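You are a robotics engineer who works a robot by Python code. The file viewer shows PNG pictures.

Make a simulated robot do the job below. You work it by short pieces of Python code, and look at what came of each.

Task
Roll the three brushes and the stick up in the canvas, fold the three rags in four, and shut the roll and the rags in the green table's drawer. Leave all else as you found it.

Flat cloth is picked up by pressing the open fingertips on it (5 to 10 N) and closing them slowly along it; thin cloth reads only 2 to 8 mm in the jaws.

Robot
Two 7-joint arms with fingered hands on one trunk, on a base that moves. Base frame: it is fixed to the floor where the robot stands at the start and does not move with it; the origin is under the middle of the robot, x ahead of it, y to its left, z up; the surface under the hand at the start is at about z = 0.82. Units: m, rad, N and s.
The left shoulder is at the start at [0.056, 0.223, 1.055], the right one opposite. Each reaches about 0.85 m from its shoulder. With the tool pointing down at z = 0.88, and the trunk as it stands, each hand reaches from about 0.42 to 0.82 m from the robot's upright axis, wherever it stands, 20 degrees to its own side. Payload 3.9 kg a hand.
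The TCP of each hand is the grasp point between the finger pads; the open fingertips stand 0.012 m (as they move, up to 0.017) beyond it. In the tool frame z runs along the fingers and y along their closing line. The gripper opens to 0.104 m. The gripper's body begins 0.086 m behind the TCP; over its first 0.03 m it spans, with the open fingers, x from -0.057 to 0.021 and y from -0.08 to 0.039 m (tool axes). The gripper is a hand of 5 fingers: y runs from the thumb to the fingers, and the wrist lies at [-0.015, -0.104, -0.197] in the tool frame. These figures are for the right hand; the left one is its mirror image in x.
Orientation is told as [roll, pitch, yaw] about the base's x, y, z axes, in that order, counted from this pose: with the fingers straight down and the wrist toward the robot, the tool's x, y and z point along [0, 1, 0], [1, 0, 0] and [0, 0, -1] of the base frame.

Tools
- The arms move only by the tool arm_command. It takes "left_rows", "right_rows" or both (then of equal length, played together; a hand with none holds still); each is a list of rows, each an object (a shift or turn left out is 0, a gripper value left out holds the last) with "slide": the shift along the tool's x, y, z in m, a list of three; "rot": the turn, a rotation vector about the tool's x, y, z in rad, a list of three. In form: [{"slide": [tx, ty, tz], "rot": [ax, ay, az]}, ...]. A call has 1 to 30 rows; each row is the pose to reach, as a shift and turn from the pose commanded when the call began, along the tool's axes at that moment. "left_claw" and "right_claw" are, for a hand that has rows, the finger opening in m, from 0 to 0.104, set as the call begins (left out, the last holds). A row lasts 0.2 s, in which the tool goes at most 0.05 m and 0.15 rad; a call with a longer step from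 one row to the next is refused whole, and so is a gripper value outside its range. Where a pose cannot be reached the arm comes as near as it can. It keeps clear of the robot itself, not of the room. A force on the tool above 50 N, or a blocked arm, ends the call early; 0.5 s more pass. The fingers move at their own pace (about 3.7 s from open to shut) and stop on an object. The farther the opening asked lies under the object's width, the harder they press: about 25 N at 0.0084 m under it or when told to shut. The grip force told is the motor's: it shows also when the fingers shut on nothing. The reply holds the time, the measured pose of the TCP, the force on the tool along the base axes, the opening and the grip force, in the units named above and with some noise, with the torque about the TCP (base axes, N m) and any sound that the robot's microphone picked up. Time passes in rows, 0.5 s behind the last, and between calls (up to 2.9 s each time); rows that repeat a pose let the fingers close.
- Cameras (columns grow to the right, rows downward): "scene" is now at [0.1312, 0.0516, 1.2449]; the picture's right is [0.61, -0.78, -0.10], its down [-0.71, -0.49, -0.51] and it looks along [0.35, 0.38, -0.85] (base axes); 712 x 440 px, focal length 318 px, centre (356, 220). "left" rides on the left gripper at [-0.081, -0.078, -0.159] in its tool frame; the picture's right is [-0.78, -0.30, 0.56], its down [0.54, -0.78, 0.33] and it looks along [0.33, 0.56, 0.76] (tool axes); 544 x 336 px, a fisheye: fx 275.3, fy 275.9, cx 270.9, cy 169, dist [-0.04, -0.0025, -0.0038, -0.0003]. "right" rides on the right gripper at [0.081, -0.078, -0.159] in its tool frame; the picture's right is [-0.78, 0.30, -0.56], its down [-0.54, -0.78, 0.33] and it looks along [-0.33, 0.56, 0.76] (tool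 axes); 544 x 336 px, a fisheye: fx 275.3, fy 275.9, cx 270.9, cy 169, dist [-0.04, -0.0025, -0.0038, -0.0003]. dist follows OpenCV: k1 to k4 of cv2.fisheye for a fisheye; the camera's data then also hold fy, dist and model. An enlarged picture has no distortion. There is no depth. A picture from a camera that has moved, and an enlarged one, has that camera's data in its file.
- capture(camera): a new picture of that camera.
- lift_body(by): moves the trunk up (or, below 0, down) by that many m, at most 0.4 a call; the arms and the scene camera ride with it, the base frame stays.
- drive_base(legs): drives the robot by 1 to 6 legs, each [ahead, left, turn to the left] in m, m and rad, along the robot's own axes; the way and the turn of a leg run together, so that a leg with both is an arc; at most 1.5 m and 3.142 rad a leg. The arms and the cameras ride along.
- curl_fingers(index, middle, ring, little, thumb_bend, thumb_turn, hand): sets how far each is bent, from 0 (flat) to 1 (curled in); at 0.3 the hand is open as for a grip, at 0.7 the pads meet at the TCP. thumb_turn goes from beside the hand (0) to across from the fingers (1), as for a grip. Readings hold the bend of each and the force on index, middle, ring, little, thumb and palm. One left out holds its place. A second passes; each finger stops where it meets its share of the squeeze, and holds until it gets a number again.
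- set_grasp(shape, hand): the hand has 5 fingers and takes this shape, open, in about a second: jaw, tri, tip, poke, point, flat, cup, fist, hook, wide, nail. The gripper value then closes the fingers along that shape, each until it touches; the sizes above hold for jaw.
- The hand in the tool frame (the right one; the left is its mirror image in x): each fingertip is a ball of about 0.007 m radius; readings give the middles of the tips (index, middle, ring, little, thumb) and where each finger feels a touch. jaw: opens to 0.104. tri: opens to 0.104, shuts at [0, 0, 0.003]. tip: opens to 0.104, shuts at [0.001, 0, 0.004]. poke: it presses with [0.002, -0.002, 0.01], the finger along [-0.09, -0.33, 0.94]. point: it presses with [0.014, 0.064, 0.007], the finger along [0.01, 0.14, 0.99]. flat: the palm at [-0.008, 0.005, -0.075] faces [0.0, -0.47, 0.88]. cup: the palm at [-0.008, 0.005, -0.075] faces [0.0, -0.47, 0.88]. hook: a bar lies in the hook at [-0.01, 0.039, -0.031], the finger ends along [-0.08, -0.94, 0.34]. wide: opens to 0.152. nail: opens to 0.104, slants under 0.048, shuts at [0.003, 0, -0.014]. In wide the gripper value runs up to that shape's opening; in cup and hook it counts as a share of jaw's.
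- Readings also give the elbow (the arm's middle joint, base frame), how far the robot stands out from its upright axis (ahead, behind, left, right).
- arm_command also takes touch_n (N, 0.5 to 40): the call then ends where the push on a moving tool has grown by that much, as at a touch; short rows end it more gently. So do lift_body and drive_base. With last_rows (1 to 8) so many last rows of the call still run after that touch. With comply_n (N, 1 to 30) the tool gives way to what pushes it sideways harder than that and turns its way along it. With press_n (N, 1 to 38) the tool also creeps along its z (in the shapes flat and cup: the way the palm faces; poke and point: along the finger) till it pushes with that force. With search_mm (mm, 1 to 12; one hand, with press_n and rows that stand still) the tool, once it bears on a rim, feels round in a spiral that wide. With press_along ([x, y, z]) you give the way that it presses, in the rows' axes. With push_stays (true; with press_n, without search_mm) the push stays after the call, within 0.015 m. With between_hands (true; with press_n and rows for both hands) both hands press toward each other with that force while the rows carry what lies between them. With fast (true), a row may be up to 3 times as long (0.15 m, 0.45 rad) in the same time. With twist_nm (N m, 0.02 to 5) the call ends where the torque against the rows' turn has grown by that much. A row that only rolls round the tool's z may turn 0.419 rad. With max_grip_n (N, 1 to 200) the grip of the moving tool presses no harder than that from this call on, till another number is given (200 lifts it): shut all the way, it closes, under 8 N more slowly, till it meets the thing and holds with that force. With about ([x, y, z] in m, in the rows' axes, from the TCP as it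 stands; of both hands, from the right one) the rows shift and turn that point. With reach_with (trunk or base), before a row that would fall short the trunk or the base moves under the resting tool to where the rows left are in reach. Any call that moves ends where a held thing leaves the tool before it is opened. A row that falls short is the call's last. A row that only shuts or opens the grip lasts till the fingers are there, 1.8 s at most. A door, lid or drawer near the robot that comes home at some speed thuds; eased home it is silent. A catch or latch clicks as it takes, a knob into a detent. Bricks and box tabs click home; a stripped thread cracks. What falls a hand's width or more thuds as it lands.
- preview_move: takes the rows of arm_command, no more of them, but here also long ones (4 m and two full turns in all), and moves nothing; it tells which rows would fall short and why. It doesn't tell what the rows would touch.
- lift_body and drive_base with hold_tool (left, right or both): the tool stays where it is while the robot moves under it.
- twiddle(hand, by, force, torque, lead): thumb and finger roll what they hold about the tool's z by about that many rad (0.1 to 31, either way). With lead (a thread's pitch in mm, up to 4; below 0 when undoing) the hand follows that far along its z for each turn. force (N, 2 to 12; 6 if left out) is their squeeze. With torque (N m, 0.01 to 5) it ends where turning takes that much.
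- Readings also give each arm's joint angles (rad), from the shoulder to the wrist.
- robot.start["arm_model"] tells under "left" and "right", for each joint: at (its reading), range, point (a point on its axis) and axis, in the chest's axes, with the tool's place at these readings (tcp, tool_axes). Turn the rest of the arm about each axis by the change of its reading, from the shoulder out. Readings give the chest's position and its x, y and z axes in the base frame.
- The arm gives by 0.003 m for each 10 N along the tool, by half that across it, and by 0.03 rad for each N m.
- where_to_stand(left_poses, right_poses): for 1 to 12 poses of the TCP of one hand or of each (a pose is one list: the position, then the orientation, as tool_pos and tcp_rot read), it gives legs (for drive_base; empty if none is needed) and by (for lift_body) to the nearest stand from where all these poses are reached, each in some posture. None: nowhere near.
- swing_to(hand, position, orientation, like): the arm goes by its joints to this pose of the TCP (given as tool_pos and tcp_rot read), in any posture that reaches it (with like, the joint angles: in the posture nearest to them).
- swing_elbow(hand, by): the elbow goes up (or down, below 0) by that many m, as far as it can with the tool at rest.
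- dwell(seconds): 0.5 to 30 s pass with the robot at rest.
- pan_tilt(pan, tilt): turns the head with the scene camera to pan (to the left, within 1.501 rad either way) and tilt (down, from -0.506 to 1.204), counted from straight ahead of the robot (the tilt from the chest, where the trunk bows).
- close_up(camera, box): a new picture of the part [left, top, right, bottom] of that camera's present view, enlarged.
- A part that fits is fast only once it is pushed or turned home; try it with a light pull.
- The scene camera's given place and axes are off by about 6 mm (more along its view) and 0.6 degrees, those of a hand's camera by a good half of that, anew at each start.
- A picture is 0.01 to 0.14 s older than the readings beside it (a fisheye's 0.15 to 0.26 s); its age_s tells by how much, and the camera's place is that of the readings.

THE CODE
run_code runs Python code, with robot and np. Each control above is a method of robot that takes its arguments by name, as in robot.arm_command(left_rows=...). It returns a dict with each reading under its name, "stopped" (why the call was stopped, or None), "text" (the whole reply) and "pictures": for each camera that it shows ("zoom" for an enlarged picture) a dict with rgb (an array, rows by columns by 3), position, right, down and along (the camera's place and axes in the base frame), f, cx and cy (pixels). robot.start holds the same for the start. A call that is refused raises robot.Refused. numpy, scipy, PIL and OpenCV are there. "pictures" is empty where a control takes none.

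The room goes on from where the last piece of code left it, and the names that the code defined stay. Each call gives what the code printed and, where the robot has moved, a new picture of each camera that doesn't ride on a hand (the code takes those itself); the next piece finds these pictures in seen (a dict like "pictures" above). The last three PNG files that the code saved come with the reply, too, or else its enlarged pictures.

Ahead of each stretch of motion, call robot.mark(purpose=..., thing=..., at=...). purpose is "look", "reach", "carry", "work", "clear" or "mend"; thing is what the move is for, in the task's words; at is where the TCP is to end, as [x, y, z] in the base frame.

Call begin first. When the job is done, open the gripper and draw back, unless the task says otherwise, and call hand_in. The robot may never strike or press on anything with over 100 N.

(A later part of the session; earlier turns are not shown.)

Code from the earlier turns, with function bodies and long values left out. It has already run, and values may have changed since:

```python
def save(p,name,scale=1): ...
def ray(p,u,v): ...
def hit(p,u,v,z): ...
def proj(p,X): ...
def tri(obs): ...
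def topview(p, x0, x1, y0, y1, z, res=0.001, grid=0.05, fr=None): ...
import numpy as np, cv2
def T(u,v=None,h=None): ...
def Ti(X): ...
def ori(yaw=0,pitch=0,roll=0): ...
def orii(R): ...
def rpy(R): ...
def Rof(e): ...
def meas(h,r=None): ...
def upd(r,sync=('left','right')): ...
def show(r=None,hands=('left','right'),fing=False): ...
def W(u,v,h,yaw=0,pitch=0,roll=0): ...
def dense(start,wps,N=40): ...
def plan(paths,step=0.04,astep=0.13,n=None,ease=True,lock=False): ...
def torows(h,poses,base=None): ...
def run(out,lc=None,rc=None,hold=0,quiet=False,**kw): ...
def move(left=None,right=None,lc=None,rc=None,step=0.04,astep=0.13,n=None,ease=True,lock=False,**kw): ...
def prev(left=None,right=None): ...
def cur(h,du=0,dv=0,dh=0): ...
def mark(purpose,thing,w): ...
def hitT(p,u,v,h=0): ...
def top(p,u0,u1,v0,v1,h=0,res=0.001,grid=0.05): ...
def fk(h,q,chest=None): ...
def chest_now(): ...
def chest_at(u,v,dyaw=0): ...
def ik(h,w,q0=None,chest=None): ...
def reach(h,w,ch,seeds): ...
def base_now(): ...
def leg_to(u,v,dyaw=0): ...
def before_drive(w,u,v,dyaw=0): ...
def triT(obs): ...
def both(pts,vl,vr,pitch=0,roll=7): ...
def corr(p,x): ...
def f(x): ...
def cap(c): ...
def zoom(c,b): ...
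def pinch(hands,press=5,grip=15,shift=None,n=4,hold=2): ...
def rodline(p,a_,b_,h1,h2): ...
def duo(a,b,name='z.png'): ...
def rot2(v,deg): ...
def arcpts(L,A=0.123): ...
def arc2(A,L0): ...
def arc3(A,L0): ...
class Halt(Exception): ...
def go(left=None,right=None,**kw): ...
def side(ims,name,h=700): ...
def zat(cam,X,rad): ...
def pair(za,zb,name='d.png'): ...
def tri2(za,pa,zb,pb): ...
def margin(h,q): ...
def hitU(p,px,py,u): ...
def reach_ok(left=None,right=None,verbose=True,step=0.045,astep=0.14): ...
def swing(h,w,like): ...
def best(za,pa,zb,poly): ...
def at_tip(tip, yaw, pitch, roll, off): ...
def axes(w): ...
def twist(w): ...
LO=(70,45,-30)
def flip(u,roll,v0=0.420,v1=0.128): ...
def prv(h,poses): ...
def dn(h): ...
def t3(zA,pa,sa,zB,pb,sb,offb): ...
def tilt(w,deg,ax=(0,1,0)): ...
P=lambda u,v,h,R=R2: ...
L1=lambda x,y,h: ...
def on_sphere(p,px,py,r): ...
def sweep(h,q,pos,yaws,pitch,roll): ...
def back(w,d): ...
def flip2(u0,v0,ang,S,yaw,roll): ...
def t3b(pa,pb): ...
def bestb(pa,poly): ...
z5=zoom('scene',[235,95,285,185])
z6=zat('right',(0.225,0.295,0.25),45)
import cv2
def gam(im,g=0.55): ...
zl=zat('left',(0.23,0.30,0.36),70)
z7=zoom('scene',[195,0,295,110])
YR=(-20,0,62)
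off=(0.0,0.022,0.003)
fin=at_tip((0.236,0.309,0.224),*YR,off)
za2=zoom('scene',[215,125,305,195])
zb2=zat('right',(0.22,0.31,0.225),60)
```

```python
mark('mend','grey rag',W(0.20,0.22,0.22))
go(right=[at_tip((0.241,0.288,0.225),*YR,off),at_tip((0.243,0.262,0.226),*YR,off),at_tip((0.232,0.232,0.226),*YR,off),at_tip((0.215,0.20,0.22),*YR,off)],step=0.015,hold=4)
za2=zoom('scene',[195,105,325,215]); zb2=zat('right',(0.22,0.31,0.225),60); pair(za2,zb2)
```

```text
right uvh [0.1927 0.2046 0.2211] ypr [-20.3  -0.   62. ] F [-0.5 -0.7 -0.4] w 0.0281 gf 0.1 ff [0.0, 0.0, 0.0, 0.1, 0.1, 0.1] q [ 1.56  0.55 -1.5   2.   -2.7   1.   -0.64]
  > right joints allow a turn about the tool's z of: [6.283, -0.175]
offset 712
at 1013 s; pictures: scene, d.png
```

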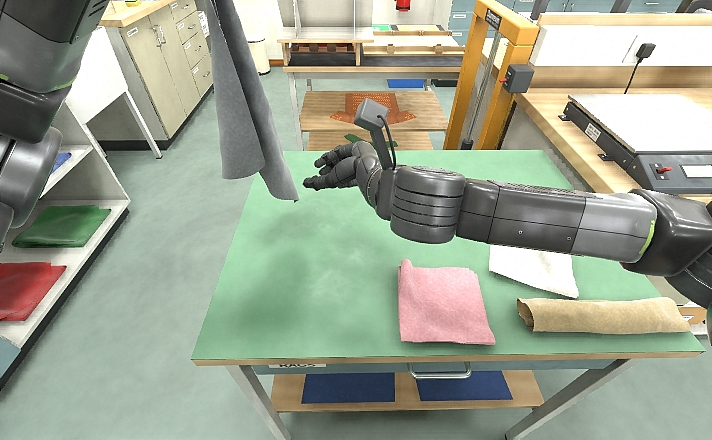

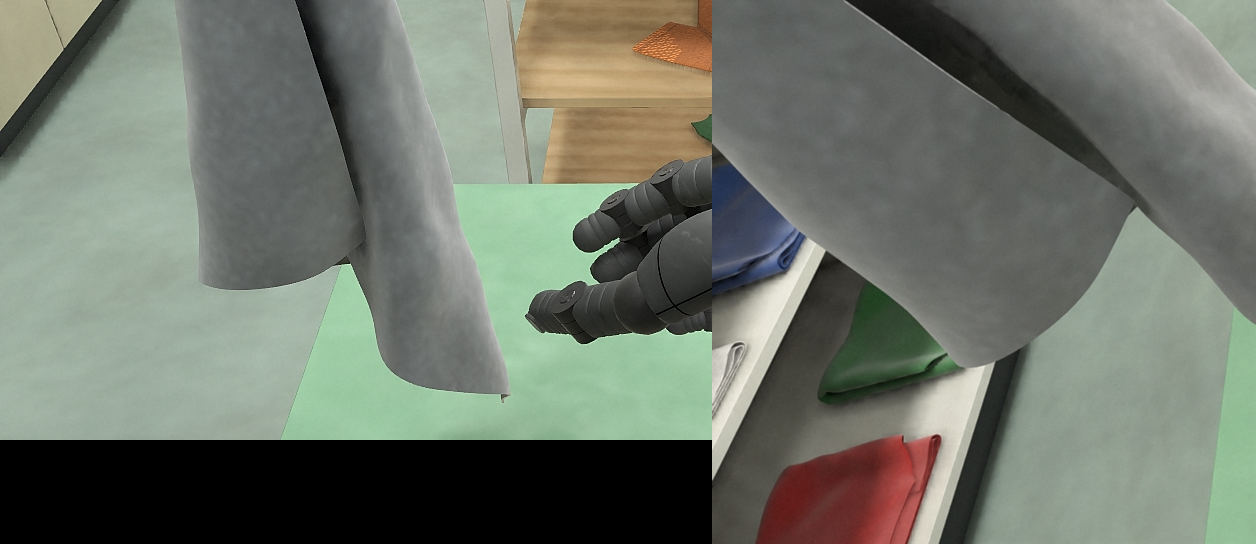

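```python
za2=zoom('scene',[205,60,305,190]); zb2=zat('right',(0.225,0.30,0.27),60); zl=zat('left',(0.228,0.30,0.28),45)
def draw(z,name_pts):
    im=gam(z['rgb'],0.7).copy()
    for X,c in name_pts:
        q=proj(z,T(*X)); cv2.circle(im,(int(round(q[0])),int(round(q[1]))),2,c,-1)
    return im
pts=[((0.229,0.299,h),(255,0,0)) for h in (0.21,0.24,0.27,0.30,0.33)]
side([draw(za2,pts),draw(zb2,pts),draw(zl,pts)],'a.png',h=544)
print(za2['rgb'].shape,zb2['rgb'].shape,zl['rgb'].shape, Ti(zb2['position']),Ti(zl['position']))
```

```text
[(880, 1.236), (544, 1.0), (544, 1.0)]
(440, 712, 3) (544, 544, 3) (544, 544, 3) [0.0849 0.1365 0.3684] [0.1148 0.1653 0.5597]
at 1015 s; pictures: a.png
```

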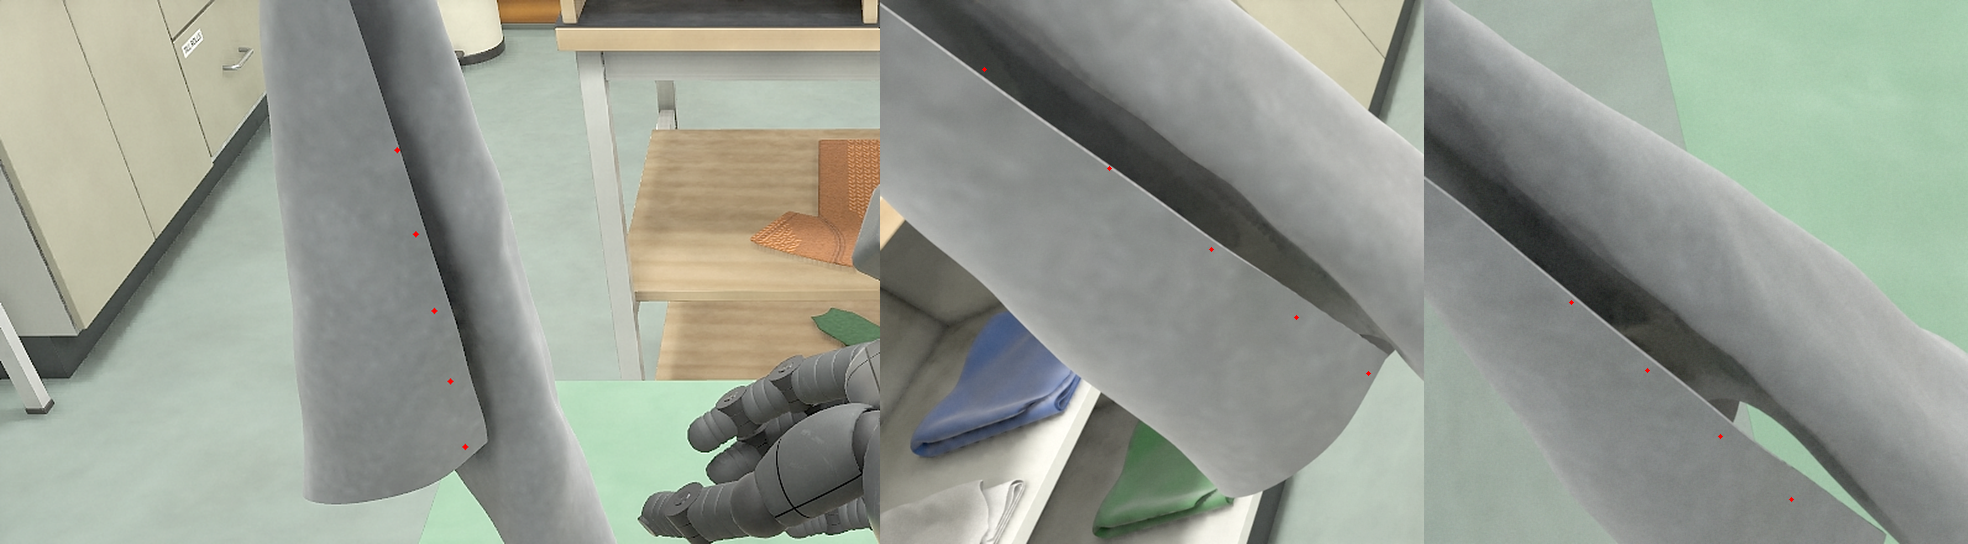

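```python
LH=(5,-42,12)
Lw=[W(0.32,0.29,0.49,*LH),W(0.375,0.285,0.445,*LH),W(0.36,0.29,0.405,*LH),W(0.29,0.305,0.378,*LH),W(0.205,0.32,0.368,*LH)]
Rw=[W(0.19,0.19,0.21,-20,0,62),W(0.185,0.18,0.19,-20,0,62),W(0.18,0.18,0.16,-20,0,62),W(0.175,0.18,0.13,-20,0,62),W(0.17,0.185,0.105,-20,0,62)]
mark('mend','grey rag',Lw[-1])
go(left=Lw,right=Rw,lock=True,step=0.025,hold=3)
za2=zoom('scene',[190,150,350,300]); zb2=zat('right',(0.21,0.31,0.10),80); pair(za2,zb2)
```

```text
PREVIEW: right hand would fall short: row 6, 7, 8, 9 (row 6: joint 5 at its end (1 is at the shoulder); short by 0.004 m and 0.0 rad; another posture of the arm reaches the last pose; with reach_with the robot looks for a place from which the rows are in reach)
left fingertips at the last pose, as now bent (base frame): [[0.504, 0.697, 1
Traceback (most recent call last):
  File "code305", line 6, in <module>
    go(left=Lw,right=Rw,lock=True,step=0.025,hold=3)
    ~~^^^^^^^^^^^^^^^^^^^^^^^^^^^^^^^^^^^^^^^^^^^^^^
  File "code113", line 8, in go
    if not reach_ok(left,right): raise Halt('out of reach')
                                 ^^^^^^^^^^^^^^^^^^^^^^^^^^
Halt: out of reach
at 1015 s; pictures: scene
```

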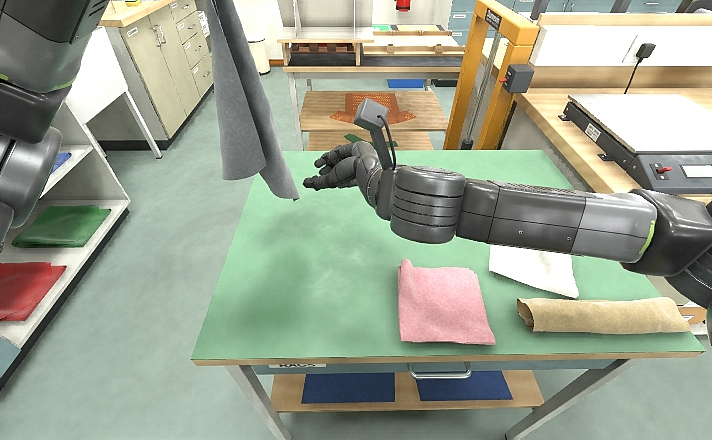

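```python
for ro in (52,45,38):
    Rw=[W(0.19,0.19,0.21,-20,0,60),W(0.185,0.18,0.19,-20,0,(60*2+ro)/3),W(0.18,0.18,0.16,-20,0,(60+2*ro)/3),W(0.175,0.18,0.13,-20,0,ro),W(0.17,0.185,0.11,-20,0,ro)]
    t=prv('right',Rw+[W(0.195,0.32,0.08,-20,0,ro)]).split('\n')[0]; print(ro,t[:120])
    if t.startswith('every'): break
go(left=Lw,right=Rw,lock=True,step=0.025,hold=3)
za2=zoom('scene',[190,150,350,300]); zb2=zat('right',(0.21,0.31,0.10),80); pair(za2,zb2)
```

```text
52 every row is in reach
left uvh [0.2046 0.3202 0.3686] ypr [  5.4 -41.8  11.9] F [0.3 1.1 0.3] w 0.0 gf 15.1 ff [0.0, 0.0, 0.0, 0.0, 0.1, 0.0] q [ 1.46  0.51 -0.87  2.08  0.17 -1.9   0.83]
right uvh [0.1708 0.1857 0.1103] ypr [-19.9  -0.1  52.2] F [-0.5 -0.3 -0.2] w 0.0281 gf 0.0 ff [0.1, 0.1, 0.1, 0.0, 0.0, 0.0] q [ 1.43  0.57 -1.64  2.02 -2.84  1.03 -0.66]
  > left joints allow a turn about the tool's z of: [4.189, -0.175]
  > right joints allow a turn about the tool's z of: [4.887, 0.0]
offset 712
at 1021 s; pictures: scene, d.png
```

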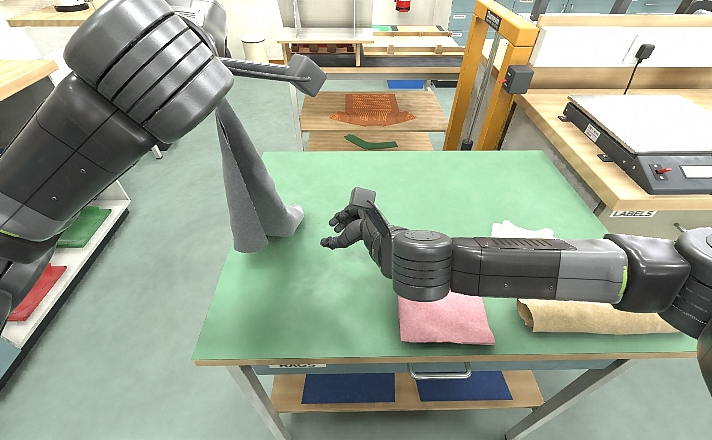

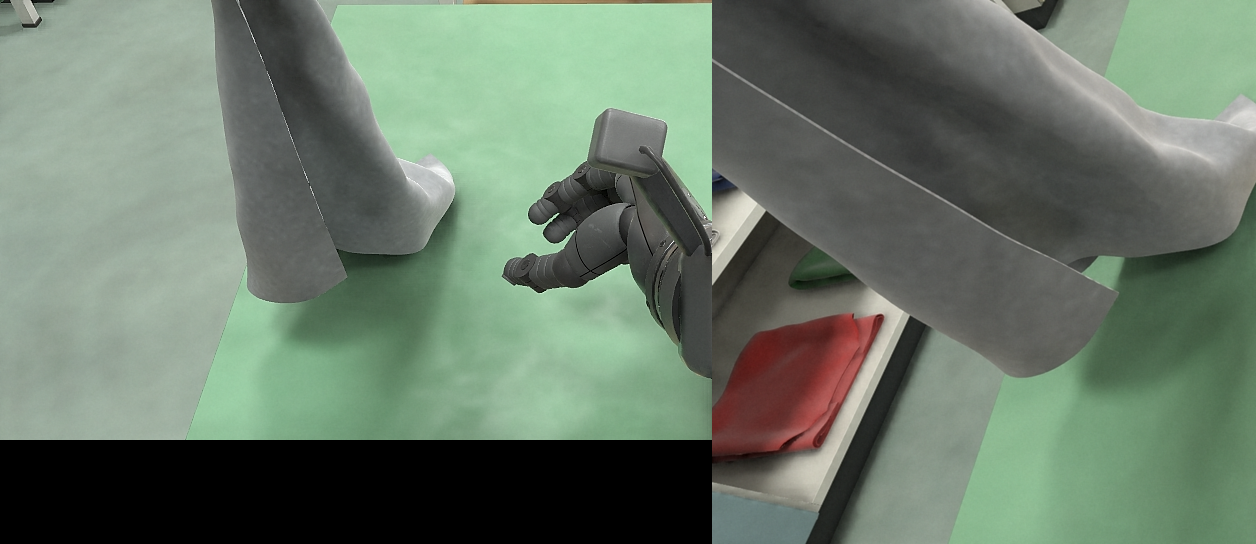

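```python
print('B',tri2(za2,(347,276),zb2,(1118,293)))
low=[(1118,293),(1100,325),(1080,352),(1050,370),(1020,377),(1000,368)]
for pa in [(330,288),(310,299),(285,302),(260,298)]: print('low',pa,best(za2,pa,zb2,low)[0])
for pa in [(335,245),(315,200)]: print('hem',pa,best(za2,pa,zb2,[(1118,293),(1060,262),(1000,232),(930,192),(850,143)])[0])
for pa in [(345,250),(380,254),(420,252)]: print('body low',pa,best(za2,pa,zb2,[(1075,262),(1100,255),(1150,253),(1200,246),(1235,235),(1250,200)]))
z6=zat('right',(0.205,0.33,0.075),35); z7=zat('left',(0.205,0.33,0.09),40); side([gam(z6['rgb'],0.7),gam(z7['rgb'],0.7)],'a.png',h=600)
```

```text
B (array([0.2146, 0.3191, 0.0377]), [0.0034, 0.0034])
low (330, 288) (array([0.1869, 0.3211, 0.0522]), [0.0, 0.0])
low (310, 299) (array([0.1982, 0.3416, 0.0279]), [0.0, 0.0])
low (285, 302) (array([ 0.2518,  0.3859, -0.0384]), [0.0, 0.0])
low (260, 298) (array([0.1833, 0.3673, 0.0465]), [0.0, 0.0])
hem (335, 245) (array([0.2125, 0.3202, 0.0666]), [0.0002, 0.0002])
hem (315, 200) (array([0.2065, 0.3227, 0.1133]), [0.0001, 0.0001])
body low (345, 250) ((array([0.2522, 0.3294, 0.0196]), [0.0, 0.0]), array([1137.931 ,  253.4828]))
body low (380, 254) ((array([0.2552, 0.3056, 0.012 ]), [0.0, 0.0]), array([1184.4828,  248.1724]))
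body low (420, 252) ((array([0.2582, 0.2766, 0.011 ]), [0.0, 0.0]), array([1233.7931,  235.3793]))
[(600, 1.103), (600, 1.103)]
at 1021 s; pictures: a.png
```

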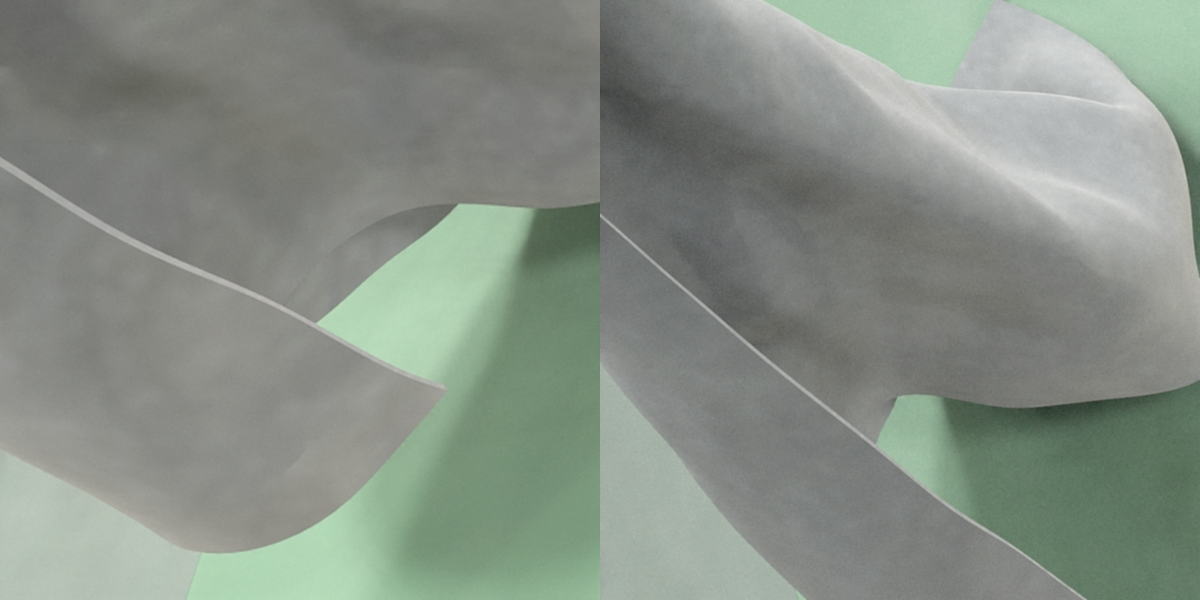

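```python
show()
za2=zoom('scene',[220,195,300,265]); zb2=zat('right',(0.205,0.325,0.055),40); pair(za2,zb2)
z7=zat('left',(0.205,0.325,0.055),30); save(z7,'a.png',1.0)
```

```text
left uvh [0.2046 0.3202 0.3686] ypr [  5.4 -41.8  11.9] F [0.3 1.1 0.3] w 0.0 gf 15.1 ff [0.0, 0.0, 0.0, 0.0, 0.1, 0.0] q [ 1.46  0.51 -0.87  2.08  0.17 -1.9   0.83]
right uvh [0.1708 0.1857 0.1103] ypr [-19.9  -0.1  52.2] F [-0.5 -0.3 -0.2] w 0.0281 gf 0.0 ff [0.1, 0.1, 0.1, 0.0, 0.0, 0.0] q [ 1.43  0.57 -1.64  2.02 -2.84  1.03 -0.66]
  > left joints allow a turn about the tool's z of: [4.189, -0.175]
  > right joints allow a turn about the tool's z of: [4.887, 0.0]
offset 712
at 1021 s; pictures: d.png, a.png
```

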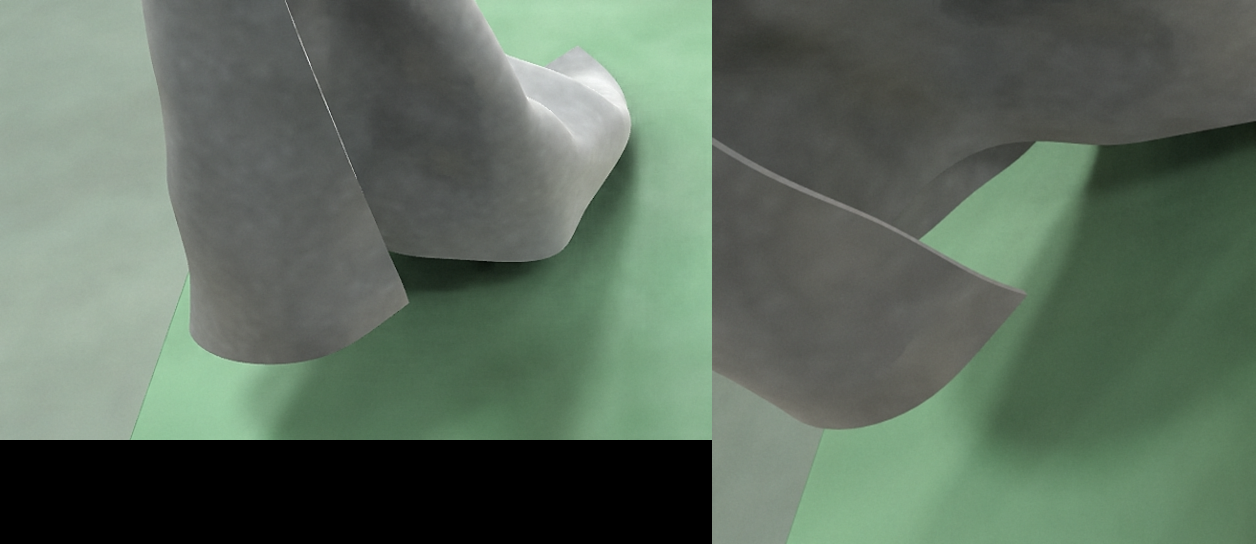

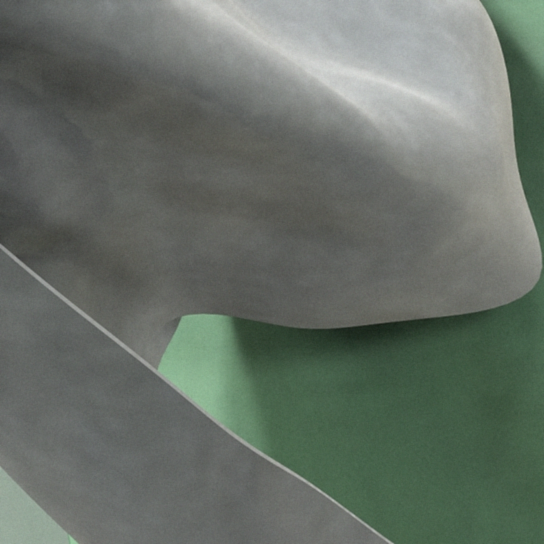

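```python
print('tri',tri2(za2,(409,301),zb2,(1026,294)))
for h in (0.06,0.069):
    print(h,'scene',np.round(hitT(za2,409,301,h),4),'right',np.round(hitT(zb2,1026-712,294,h),4))
for px in [(370,328),(330,354),(280,363),(220,356),(191,335)]: print('low',px,np.round(hitT(za2,*px,0.064),4))
for px in [(985,338),(940,390),(890,421),(830,429)]: print('lowR',px,np.round(hitT(zb2,px[0]-712,px[1],0.064),4))
z7=zat('left',(0.19,0.32,0.069),35); save(z7,'a.png',1.0); print(proj(z7,T(0.19,0.31,0.069)))
```

```text
tri (array([0.1812, 0.3024, 0.0747]), [0.0007, 0.0007])
0.06 scene [0.1936 0.307  0.06  ] right [0.19   0.3151 0.06  ]
0.069 scene [0.1854 0.3039 0.069 ] right [0.185  0.3078 0.069 ]
low (370, 328) [0.1791 0.3152 0.064 ]
low (330, 354) [0.1689 0.325  0.064 ]
low (280, 363) [0.1655 0.3389 0.064 ]
low (220, 356) [0.1682 0.3572 0.064 ]
low (191, 335) [0.1765 0.3678 0.064 ]
lowR (985, 338) [0.1801 0.3184 0.064 ]
lowR (940, 390) [0.1713 0.3251 0.064 ]
lowR (890, 421) [0.1668 0.3342 0.064 ]
lowR (830, 429) [0.167  0.3471 0.064 ]
[369.717  500.1155]
at 1021 s; pictures: a.png
```

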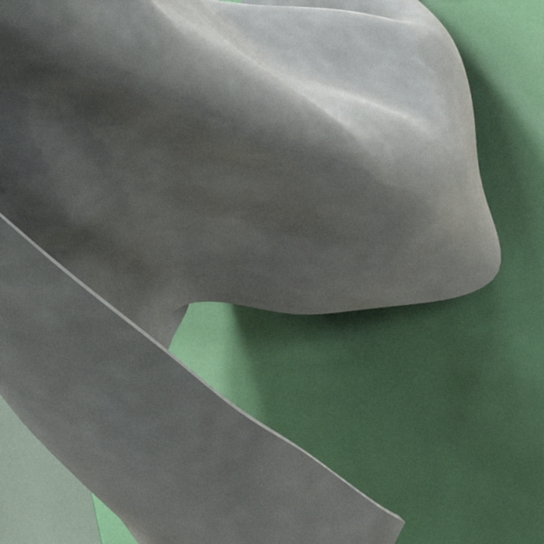

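```python
for yaw in (14,6,-2):
    YR=(yaw,0,50); g=W(0.176,0.318,0.088,*YR)
    path=[W(0.185,0.255,0.10,yaw-6,0,51),W(0.181,0.29,0.093,*YR),g]
    t=prv('right',path).split('\n')[0]; print(yaw,t[:120])
    if t.startswith('every'): break
assert t.startswith('every')
mark('reach','grey rag',g)
go(right=path,rc=0.036,step=0.02,hold=2)
za2=zoom('scene',[215,190,305,265]); zb2=zat('right',(0.178,0.318,0.085),60); pair(za2,zb2)
z7=zat('left',(0.18,0.32,0.085),35); save(gam(z7['rgb'],0.7) if False else z7,'a.png',1.1)
```

```text
14 every row is in reach
right uvh [0.1757 0.3183 0.0882] ypr [13.9 -0.1 49.8] F [ 0.2 -0.9 -0.1] w 0.0354 gf 0.1 ff [0.1, 0.0, 0.1, 0.0, 0.0, 0.0] q [ 1.66  0.23 -1.93  1.51 -2.32  0.28 -1.16]
  > right joints allow a turn about the tool's z of: [1.92, -1.745]
offset 712
at 1024 s; pictures: scene, d.png, a.png
```

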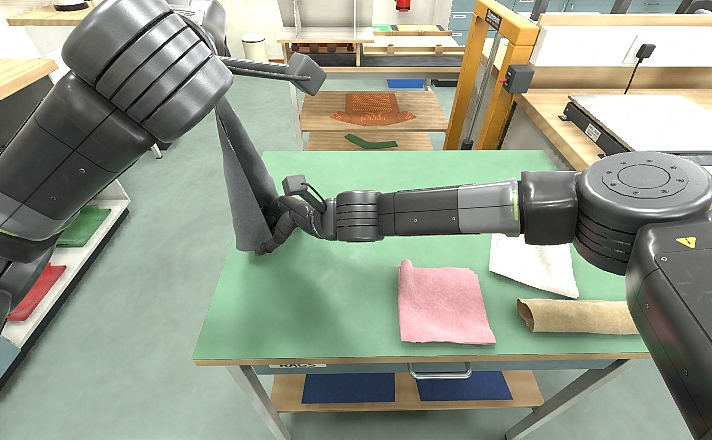

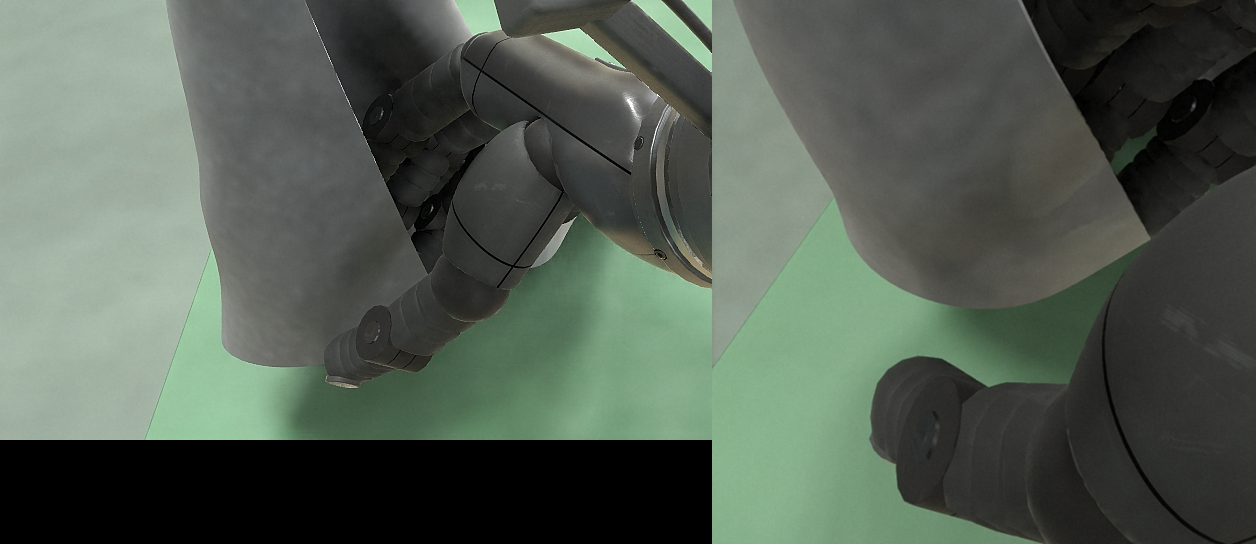

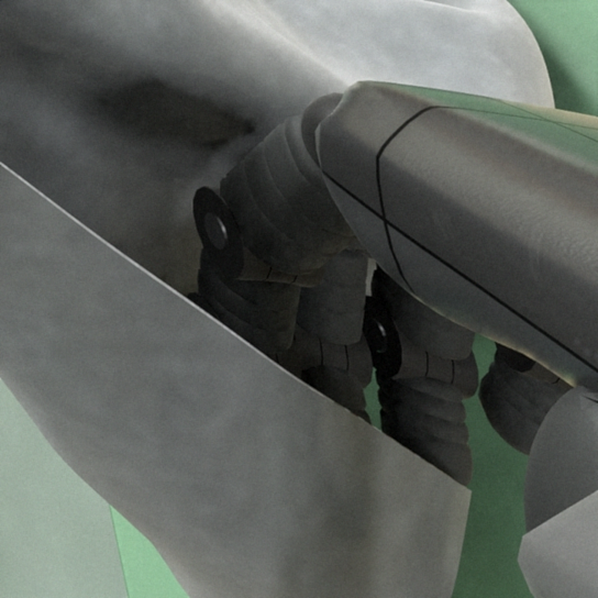

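```python
c_=triT([(zb2,1152-712,240),(z7,470/1.1,490/1.1),(za2,430,275)]); print(c_)
Bc=c_[0]; g=W(0.178,min(0.318,Bc[1]+0.018),0.087,*YR); print(Ti(g[0]))
move(right=[g],n=2,rc=0.0,hold=7,max_grip_n=15)
zb2=zat('right',(0.178,0.315,0.085),60); z7=zat('left',(0.18,0.315,0.085),35); side([gam(zb2['rgb'],0.7),gam(z7['rgb'],0.7)],'a.png',h=600)
```

```text
(array([0.1996, 0.2991, 0.0696]), [0.0003, 0.0007, 0.0005])
[0.178  0.3171 0.087 ]
right uvh [0.1781 0.3173 0.0865] ypr [13.9  0.4 50.4] F [-0.4 -0.4 -0.1] w 0.0 gf 15.1 ff [0.0, 0.0, 0.0, 0.0, 0.0, 0.0] q [ 1.66  0.23 -1.94  1.5  -2.3   0.26 -1.16]
  > right joints allow a turn about the tool's z of: [1.92, -1.571]
[(600, 1.103), (600, 1.103)]
at 1026 s; pictures: scene, a.png
```

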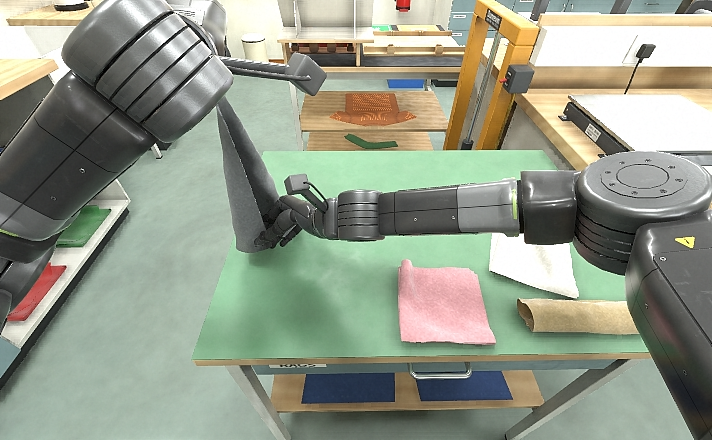

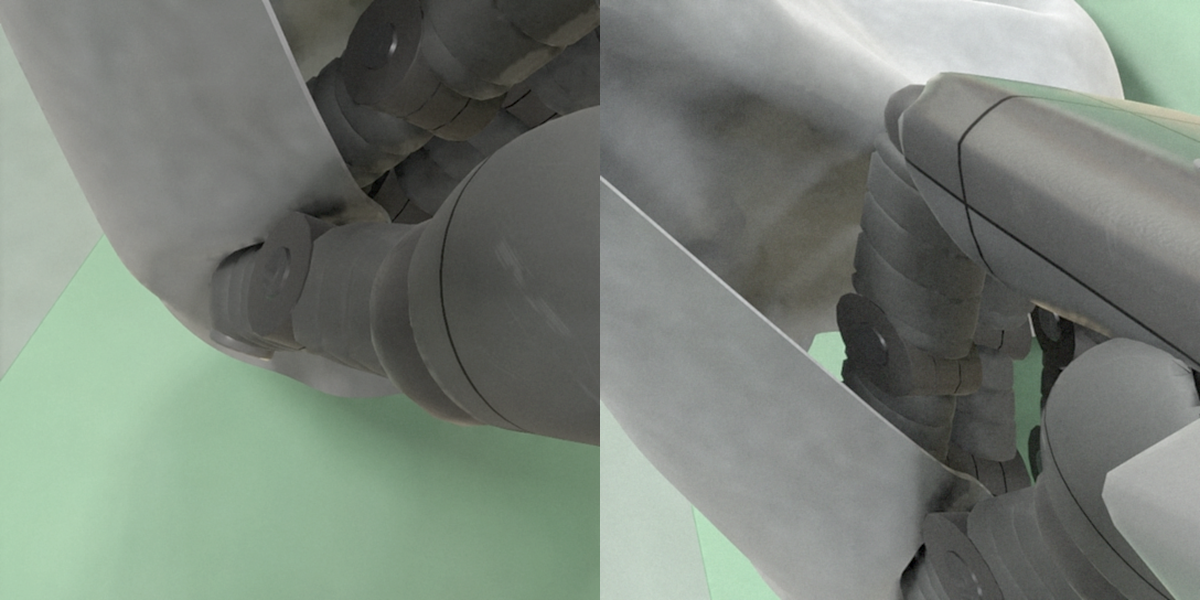

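```python
LP=[W(0.19,0.35,0.41,22,-15,2),W(0.125,0.40,0.40,48,20,-20),W(0.05,0.43,0.33,*LO)]
RP=[W(0.15,0.235,0.19,5,0,42),W(0.10,0.175,0.28,0,5,20),W(0.05,0.157,0.345,0,10,0)]
out=plan({'left':LP,'right':RP},step=0.035,astep=0.12,lock=True)
print([round(float(np.linalg.norm(a[0]-b[0])),3) for a,b in zip(out['left'],out['right'])])
mark('work','grey rag',LP[-1])
go(left=LP,right=RP,step=0.035,astep=0.12,lock=True,hold=4)
za=zoom('scene',[60,120,400,350]); zb=zoom('right',[10,10,300,260]); pair(za,zb)
```

```text
[0.279, 0.272, 0.266, 0.26, 0.253, 0.249, 0.247, 0.247, 0.248, 0.25, 0.252, 0.255, 0.257, 0.258, 0.259, 0.261, 0.265, 0.27, 0.273]
left uvh [0.0502 0.4304 0.3303] ypr [ 69.7  44.7 -29.9] F [-0.1  0.9  0.4] w 0.0 gf 15.1 ff [0.1, 0.0, 0.0, 0.0, 0.0, 0.0] q [ 2.12  1.32 -1.36  2.03  1.88 -1.71  2.38]
right uvh [0.0502 0.1563 0.3447] ypr [ 0.1  9.8 -0.2] F [-0.3 -0.2 -0.1] w 0.0 gf 14.8 ff [0.1, 0.0, 0.0, 0.0, 0.0, 0.0] q [ 2.56  0.29 -1.82  1.73 -1.17  1.39 -1.8 ]
  > left joints allow a turn about the tool's z of: [2.443, -0.873]
  > right joints allow a turn about the tool's z of: [1.396, -1.222]
offset 712
at 1033 s; pictures: scene, d.png
```

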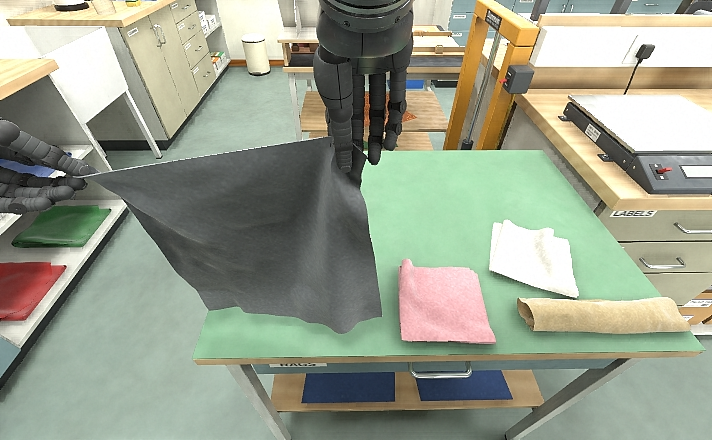

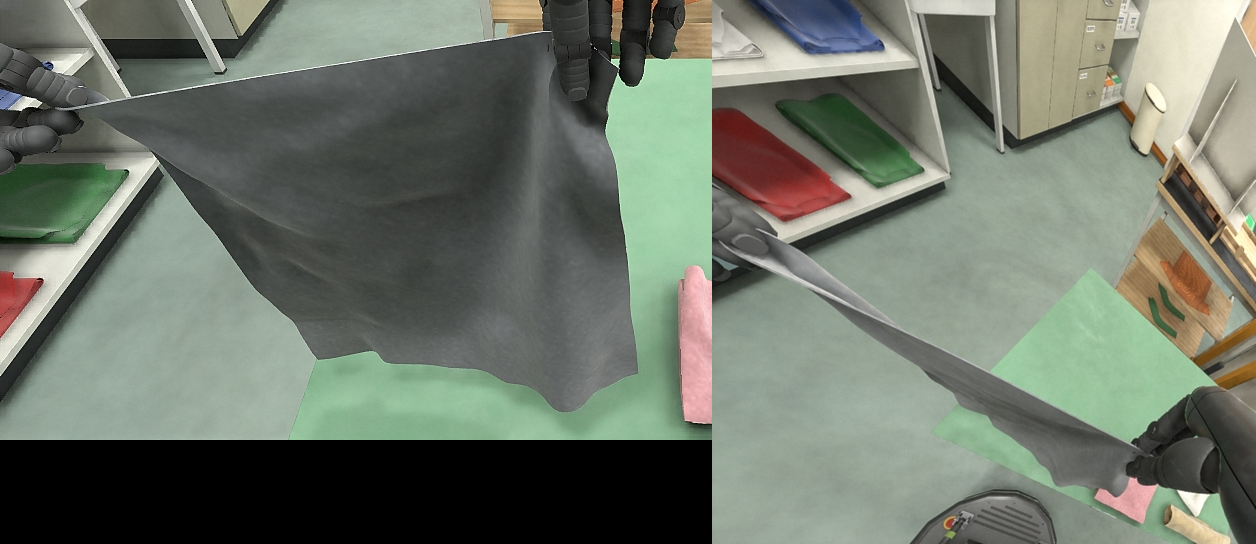

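```python
edge=[(925,372),(955,393),(960,405),(990,417),(1010,436),(1035,456),(1057,485),(1090,488),(1115,496),(1128,485)]
for pa in [(317,359),(375,351),(440,368),(520,385),(566,412),(638,373)]:
    print(pa,best(za,pa,zb,edge), [np.round(hitU(za,*pa,u),3) for u in (0.04,0.06)])
z1=zoom('scene',[50,140,170,235]); z2=zoom('scene',[300,120,400,205]); side([gam(z1['rgb'],0.7),gam(z2['rgb'],0.7)],'a.png',h=500)
```

```text
(317, 359) ((array([0.0601, 0.3827, 0.0466]), [0.0001, 0.0001]), array([966.2069, 407.4828])) [array([0.04 , 0.366, 0.08 ]), array([0.06 , 0.383, 0.047])]
(375, 351) ((array([0.0612, 0.3309, 0.057 ]), [0.0001, 0.0001]), array([994.1379, 420.931 ])) [array([0.04 , 0.318, 0.092]), array([0.06 , 0.33 , 0.059])]
(440, 368) ((array([0.0467, 0.2737, 0.0538]), [0.0001, 0.0001]), array([1018.6207,  442.8966])) [array([0.04 , 0.271, 0.065]), array([0.06 , 0.28 , 0.031])]
(520, 385) ((array([0.0247, 0.2045, 0.0645]), [0.0002, 0.0002]), array([1044.8621,  469.    ])) [array([0.04 , 0.207, 0.037]), array([ 0.06 ,  0.212, -0.   ])]
(566, 412) ((array([0.0091, 0.1673, 0.0494]), [0.0002, 0.0002]), array([1056.2414,  484.    ])) [array([ 0.04 ,  0.169, -0.013]), array([ 0.06 ,  0.17 , -0.054])]
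(638, 373) ((array([0.0289, 0.1096, 0.0748]), [0.0002, 0.0002]), array([1087.7241,  487.7931])) [array([0.04 , 0.107, 0.055]), array([0.06 , 0.104, 0.02 ])]
[(809, 1.136), (809, 1.136)]
at 1035 s; pictures: a.png
```

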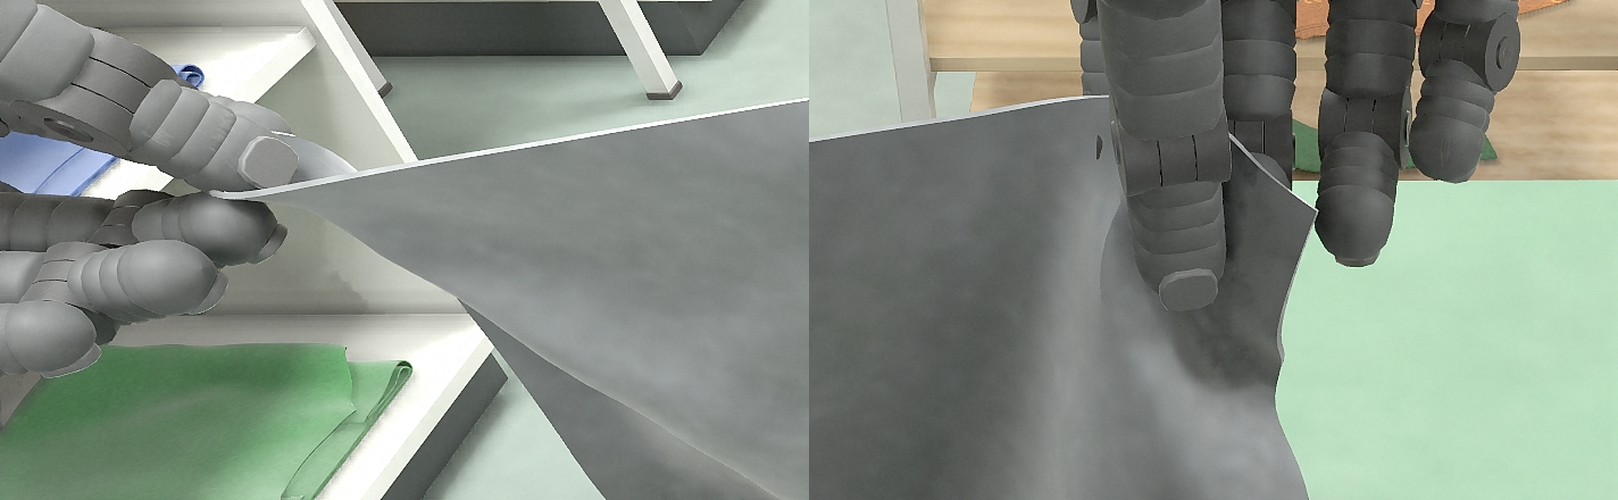

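```python
for ro in (-30,-24,-18):
    RO3=(0,10,ro)
    t=prv('right',[W(0.04,0.187,0.325,*RO3),W(0.175,0.17,0.235,*RO3),W(0.29,0.145,0.113,*RO3),W(0.17,0.14,0.11,0,-5,ro),W(0.07,0.135,0.026,0,-22,ro*0.8)]).split('\n')[0]
    print(ro,t[:160])
    if t.startswith('every'): break
assert t.startswith('every')
go(left=[W(0.04,0.462,0.313,*LO)],right=[W(0.04,0.188,0.325,*RO3)],step=0.015,astep=0.1,lock=True,hold=4)
za=zoom('scene',[40,120,400,360]); zb=zoom('right',[10,10,320,300]); pair(za,zb)
```

```text
-30 every row is in reach
left uvh [0.0397 0.4625 0.3126] ypr [ 70.1  45.2 -30.1] F [0.3 0.6 0.2] w 0.0 gf 15.1 ff [0.1, 0.1, 0.0, 0.0, 0.0, 0.0] q [ 2.09  1.43 -1.36  2.05  1.87 -1.7   2.29]
right uvh [0.0396 0.1886 0.3251] ypr [  0.2   9.7 -30. ] F [-0.4 -0.6 -0.4] w 0.0 gf 15.4 ff [0.0, 0.0, 0.1, 0.0, 0.1, 0.1] q [ 2.51 -0.09 -1.82  1.5  -1.25  1.73 -1.98]
  > left joints allow a turn about the tool's z of: [2.618, -1.047]
  > right joints allow a turn about the tool's z of: [0.524, -1.222]
offset 712
at 1038 s; pictures: scene, d.png
```

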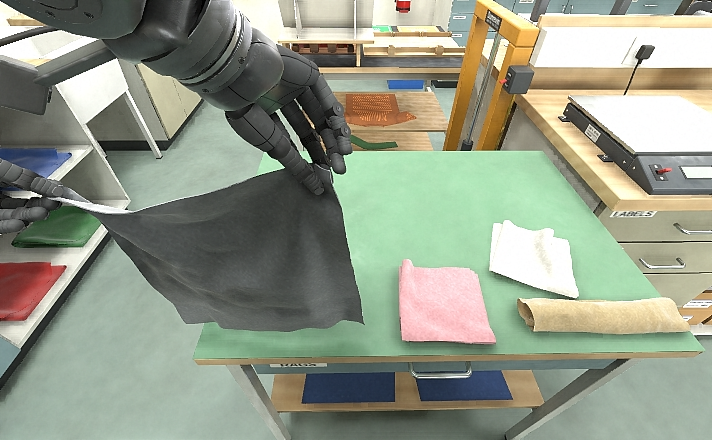

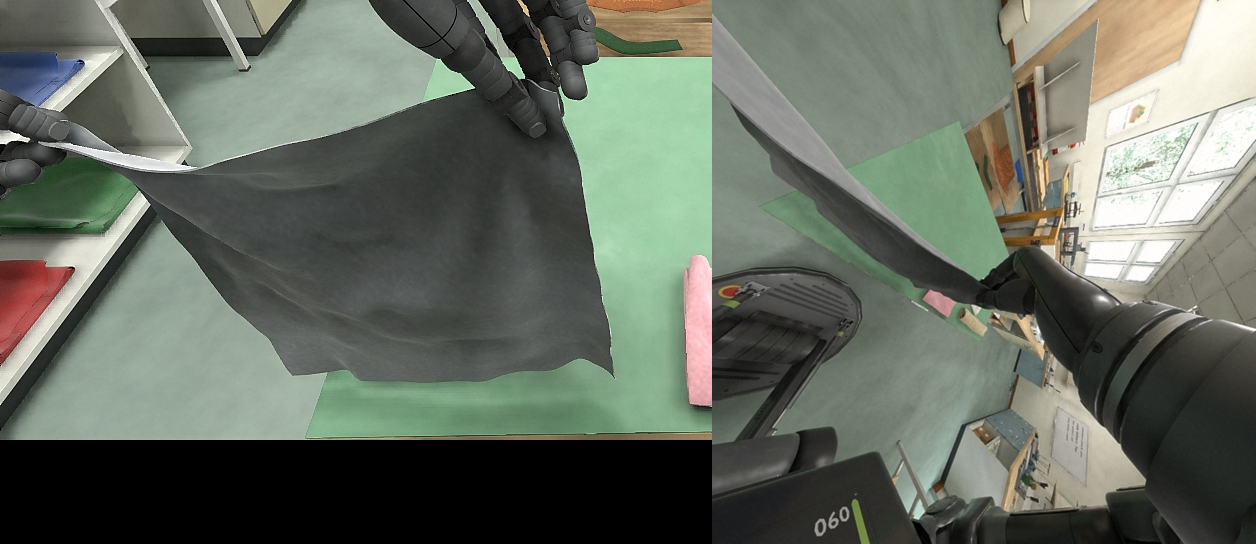

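```python
for pa in [(292,375),(345,370),(400,380),(480,381),(580,359),(614,377)]:
    print(pa,[np.round(hitU(za,*pa,u),3) for u in (0.03,0.045,0.06)])
print(tri2(za,(292,375),zb,(772,168)))
```

```text
(292, 375) [array([0.03 , 0.412, 0.048]), array([0.045, 0.427, 0.02 ]), array([ 0.06 ,  0.443, -0.008])]
(345, 370) [array([0.03 , 0.364, 0.056]), array([0.045, 0.377, 0.028]), array([0.06 , 0.39 , 0.001])]
(400, 380) [array([0.03 , 0.322, 0.038]), array([0.045, 0.332, 0.009]), array([ 0.06 ,  0.342, -0.019])]
(480, 381) [array([0.03 , 0.253, 0.035]), array([0.045, 0.259, 0.006]), array([ 0.06 ,  0.264, -0.022])]
(580, 359) [array([0.03 , 0.164, 0.072]), array([0.045, 0.165, 0.045]), array([0.06 , 0.165, 0.019])]
(614, 377) [array([0.03 , 0.135, 0.041]), array([0.045, 0.134, 0.012]), array([ 0.06 ,  0.132, -0.016])]
(array([ 0.0604,  0.4479, -0.0127]), [0.0035, 0.0035])
at 1038 s; pictures: none, as the robot has not moved
```

```python
Lp=[(0.066,0.468,0.285),(0.102,0.464,0.259),(0.166,0.450,0.217),(0.236,0.436,0.157),(0.278,0.428,0.106)]
Rp=[(0.066,0.189,0.297),(0.104,0.185,0.27),(0.171,0.171,0.227),(0.245,0.156,0.165),(0.289,0.148,0.11)]
mark('work','grey rag',W(*Lp[-1],*LO))
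go(left=[W(*x,*LO) for x in Lp],right=[W(*x,*RO3) for x in Rp],step=0.022,lock=True,hold=1)
za=zoom('scene',[150,170,420,380]); save(za,'b.png',1.5)
```

```text
left uvh [0.2777 0.4287 0.1062] ypr [ 70.1  44.9 -29.8] F [-0.5  0.9 -0.3] w 0.0 gf 15.1 ff [0.1, 0.0, 0.1, 0.0, 0.0, 0.0] q [ 1.65  0.92 -1.62  1.38  1.6  -1.11  2.04]
right uvh [0.2881 0.1473 0.1094] ypr [  0.2  10.1 -30. ] F [-0.5 -0.3 -0.3] w 0.0 gf 14.8 ff [0.0, 0.0, 0.1, 0.0, 0.0, 0.0] q [ 1.67 -0.21 -1.68  0.66 -2.13  1.52 -2.48]
  > left joints allow a turn about the tool's z of: [1.047, -1.047]
  > right joints allow a turn about the tool's z of: [0.349, -0.349]
at 1044 s; pictures: scene, b.png
```

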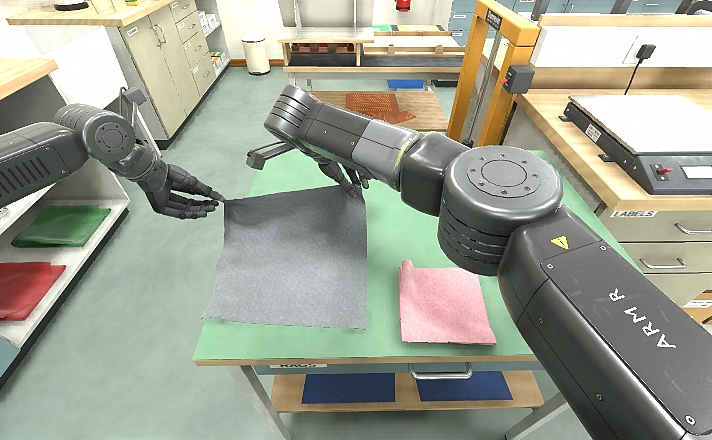

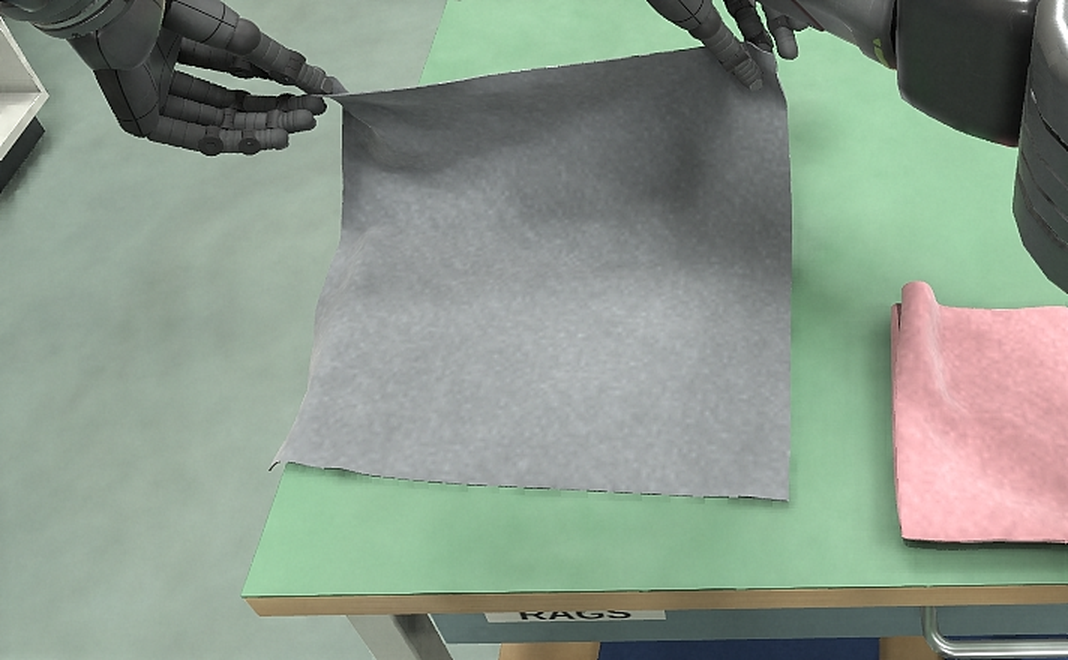

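```python
for nm,px,h in [('BL',(270,470),-0.008),('BL2',(287,463),0.002),('B1',(400,480),0.002),('Bmid',(530,488),0.002),('BR',(789,500),0.002),('R',(790,400),0.002),('R2',(791,300),0.004),('L',(306,390),0.0),('L2',(316,330),0.0)]:
    print(nm,np.round(hitT(za,px[0]/1.5,px[1]/1.5,h),4))
```

```text
BL [ 0.0706  0.4175 -0.008 ]
BL2 [0.0693 0.4044 0.002 ]
B1 [0.0586 0.339  0.002 ]
Bmid [0.0533 0.2666 0.002 ]
BR [0.0453 0.1238 0.002 ]
R [0.1085 0.1207 0.002 ]
R2 [0.1817 0.1173 0.004 ]
L [0.1181 0.4095 0.    ]
L2 [0.162  0.4167 0.    ]
at 1044 s; pictures: none, as the robot has not moved
```

```python
Lp=[W(0.236,0.423,0.128,*LO),W(0.172,0.419,0.106,*LO),W(0.116,0.417,0.064,*LO),W(0.081,0.416,0.035,*LO)]
Rp=[W(0.236,0.143,0.133,0,5,-30),W(0.158,0.140,0.108,-1,-5,-28),W(0.096,0.138,0.059,-3,-15,-25),W(0.058,0.137,0.025,-4,-22,-22)]
mark('work','grey rag',Lp[-1])
go(left=Lp,right=Rp,step=0.02,lock=True,hold=1)
za=zoom('scene',[130,200,420,390]); save(za,'b.png',1.5)
zl=cap('left'); zr=cap('right'); side([zl['rgb'],zr['rgb']],'a.png',h=500)
```

```text
left uvh [0.0813 0.4158 0.035 ] ypr [ 70.1  45.3 -30.1] F [-0.2  0.8  0. ] w 0.0 gf 14.8 ff [0.1, 0.0, 0.1, 0.0, 0.1, 0.0] q [ 1.53  1.37 -1.75  2.16  1.23 -0.95  2.46]
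right uvh [0.0575 0.1381 0.0254] ypr [ -4.2 -21.8 -22. ] F [-0.5 -0.5 -0.5] w 0.0 gf 15.1 ff [0.0, 0.1, 0.0, 0.1, 0.0, 0.0] q [ 1.66 -0.06 -2.09  1.98 -2.41  2.01 -1.03]
  > left joints allow a turn about the tool's z of: [1.047, -1.92]
  > right joints allow a turn about the tool's z of: [4.363, -1.745]
[(810, 1.488), (810, 1.488)]
at 1048 s; pictures: scene, b.png, a.png
```

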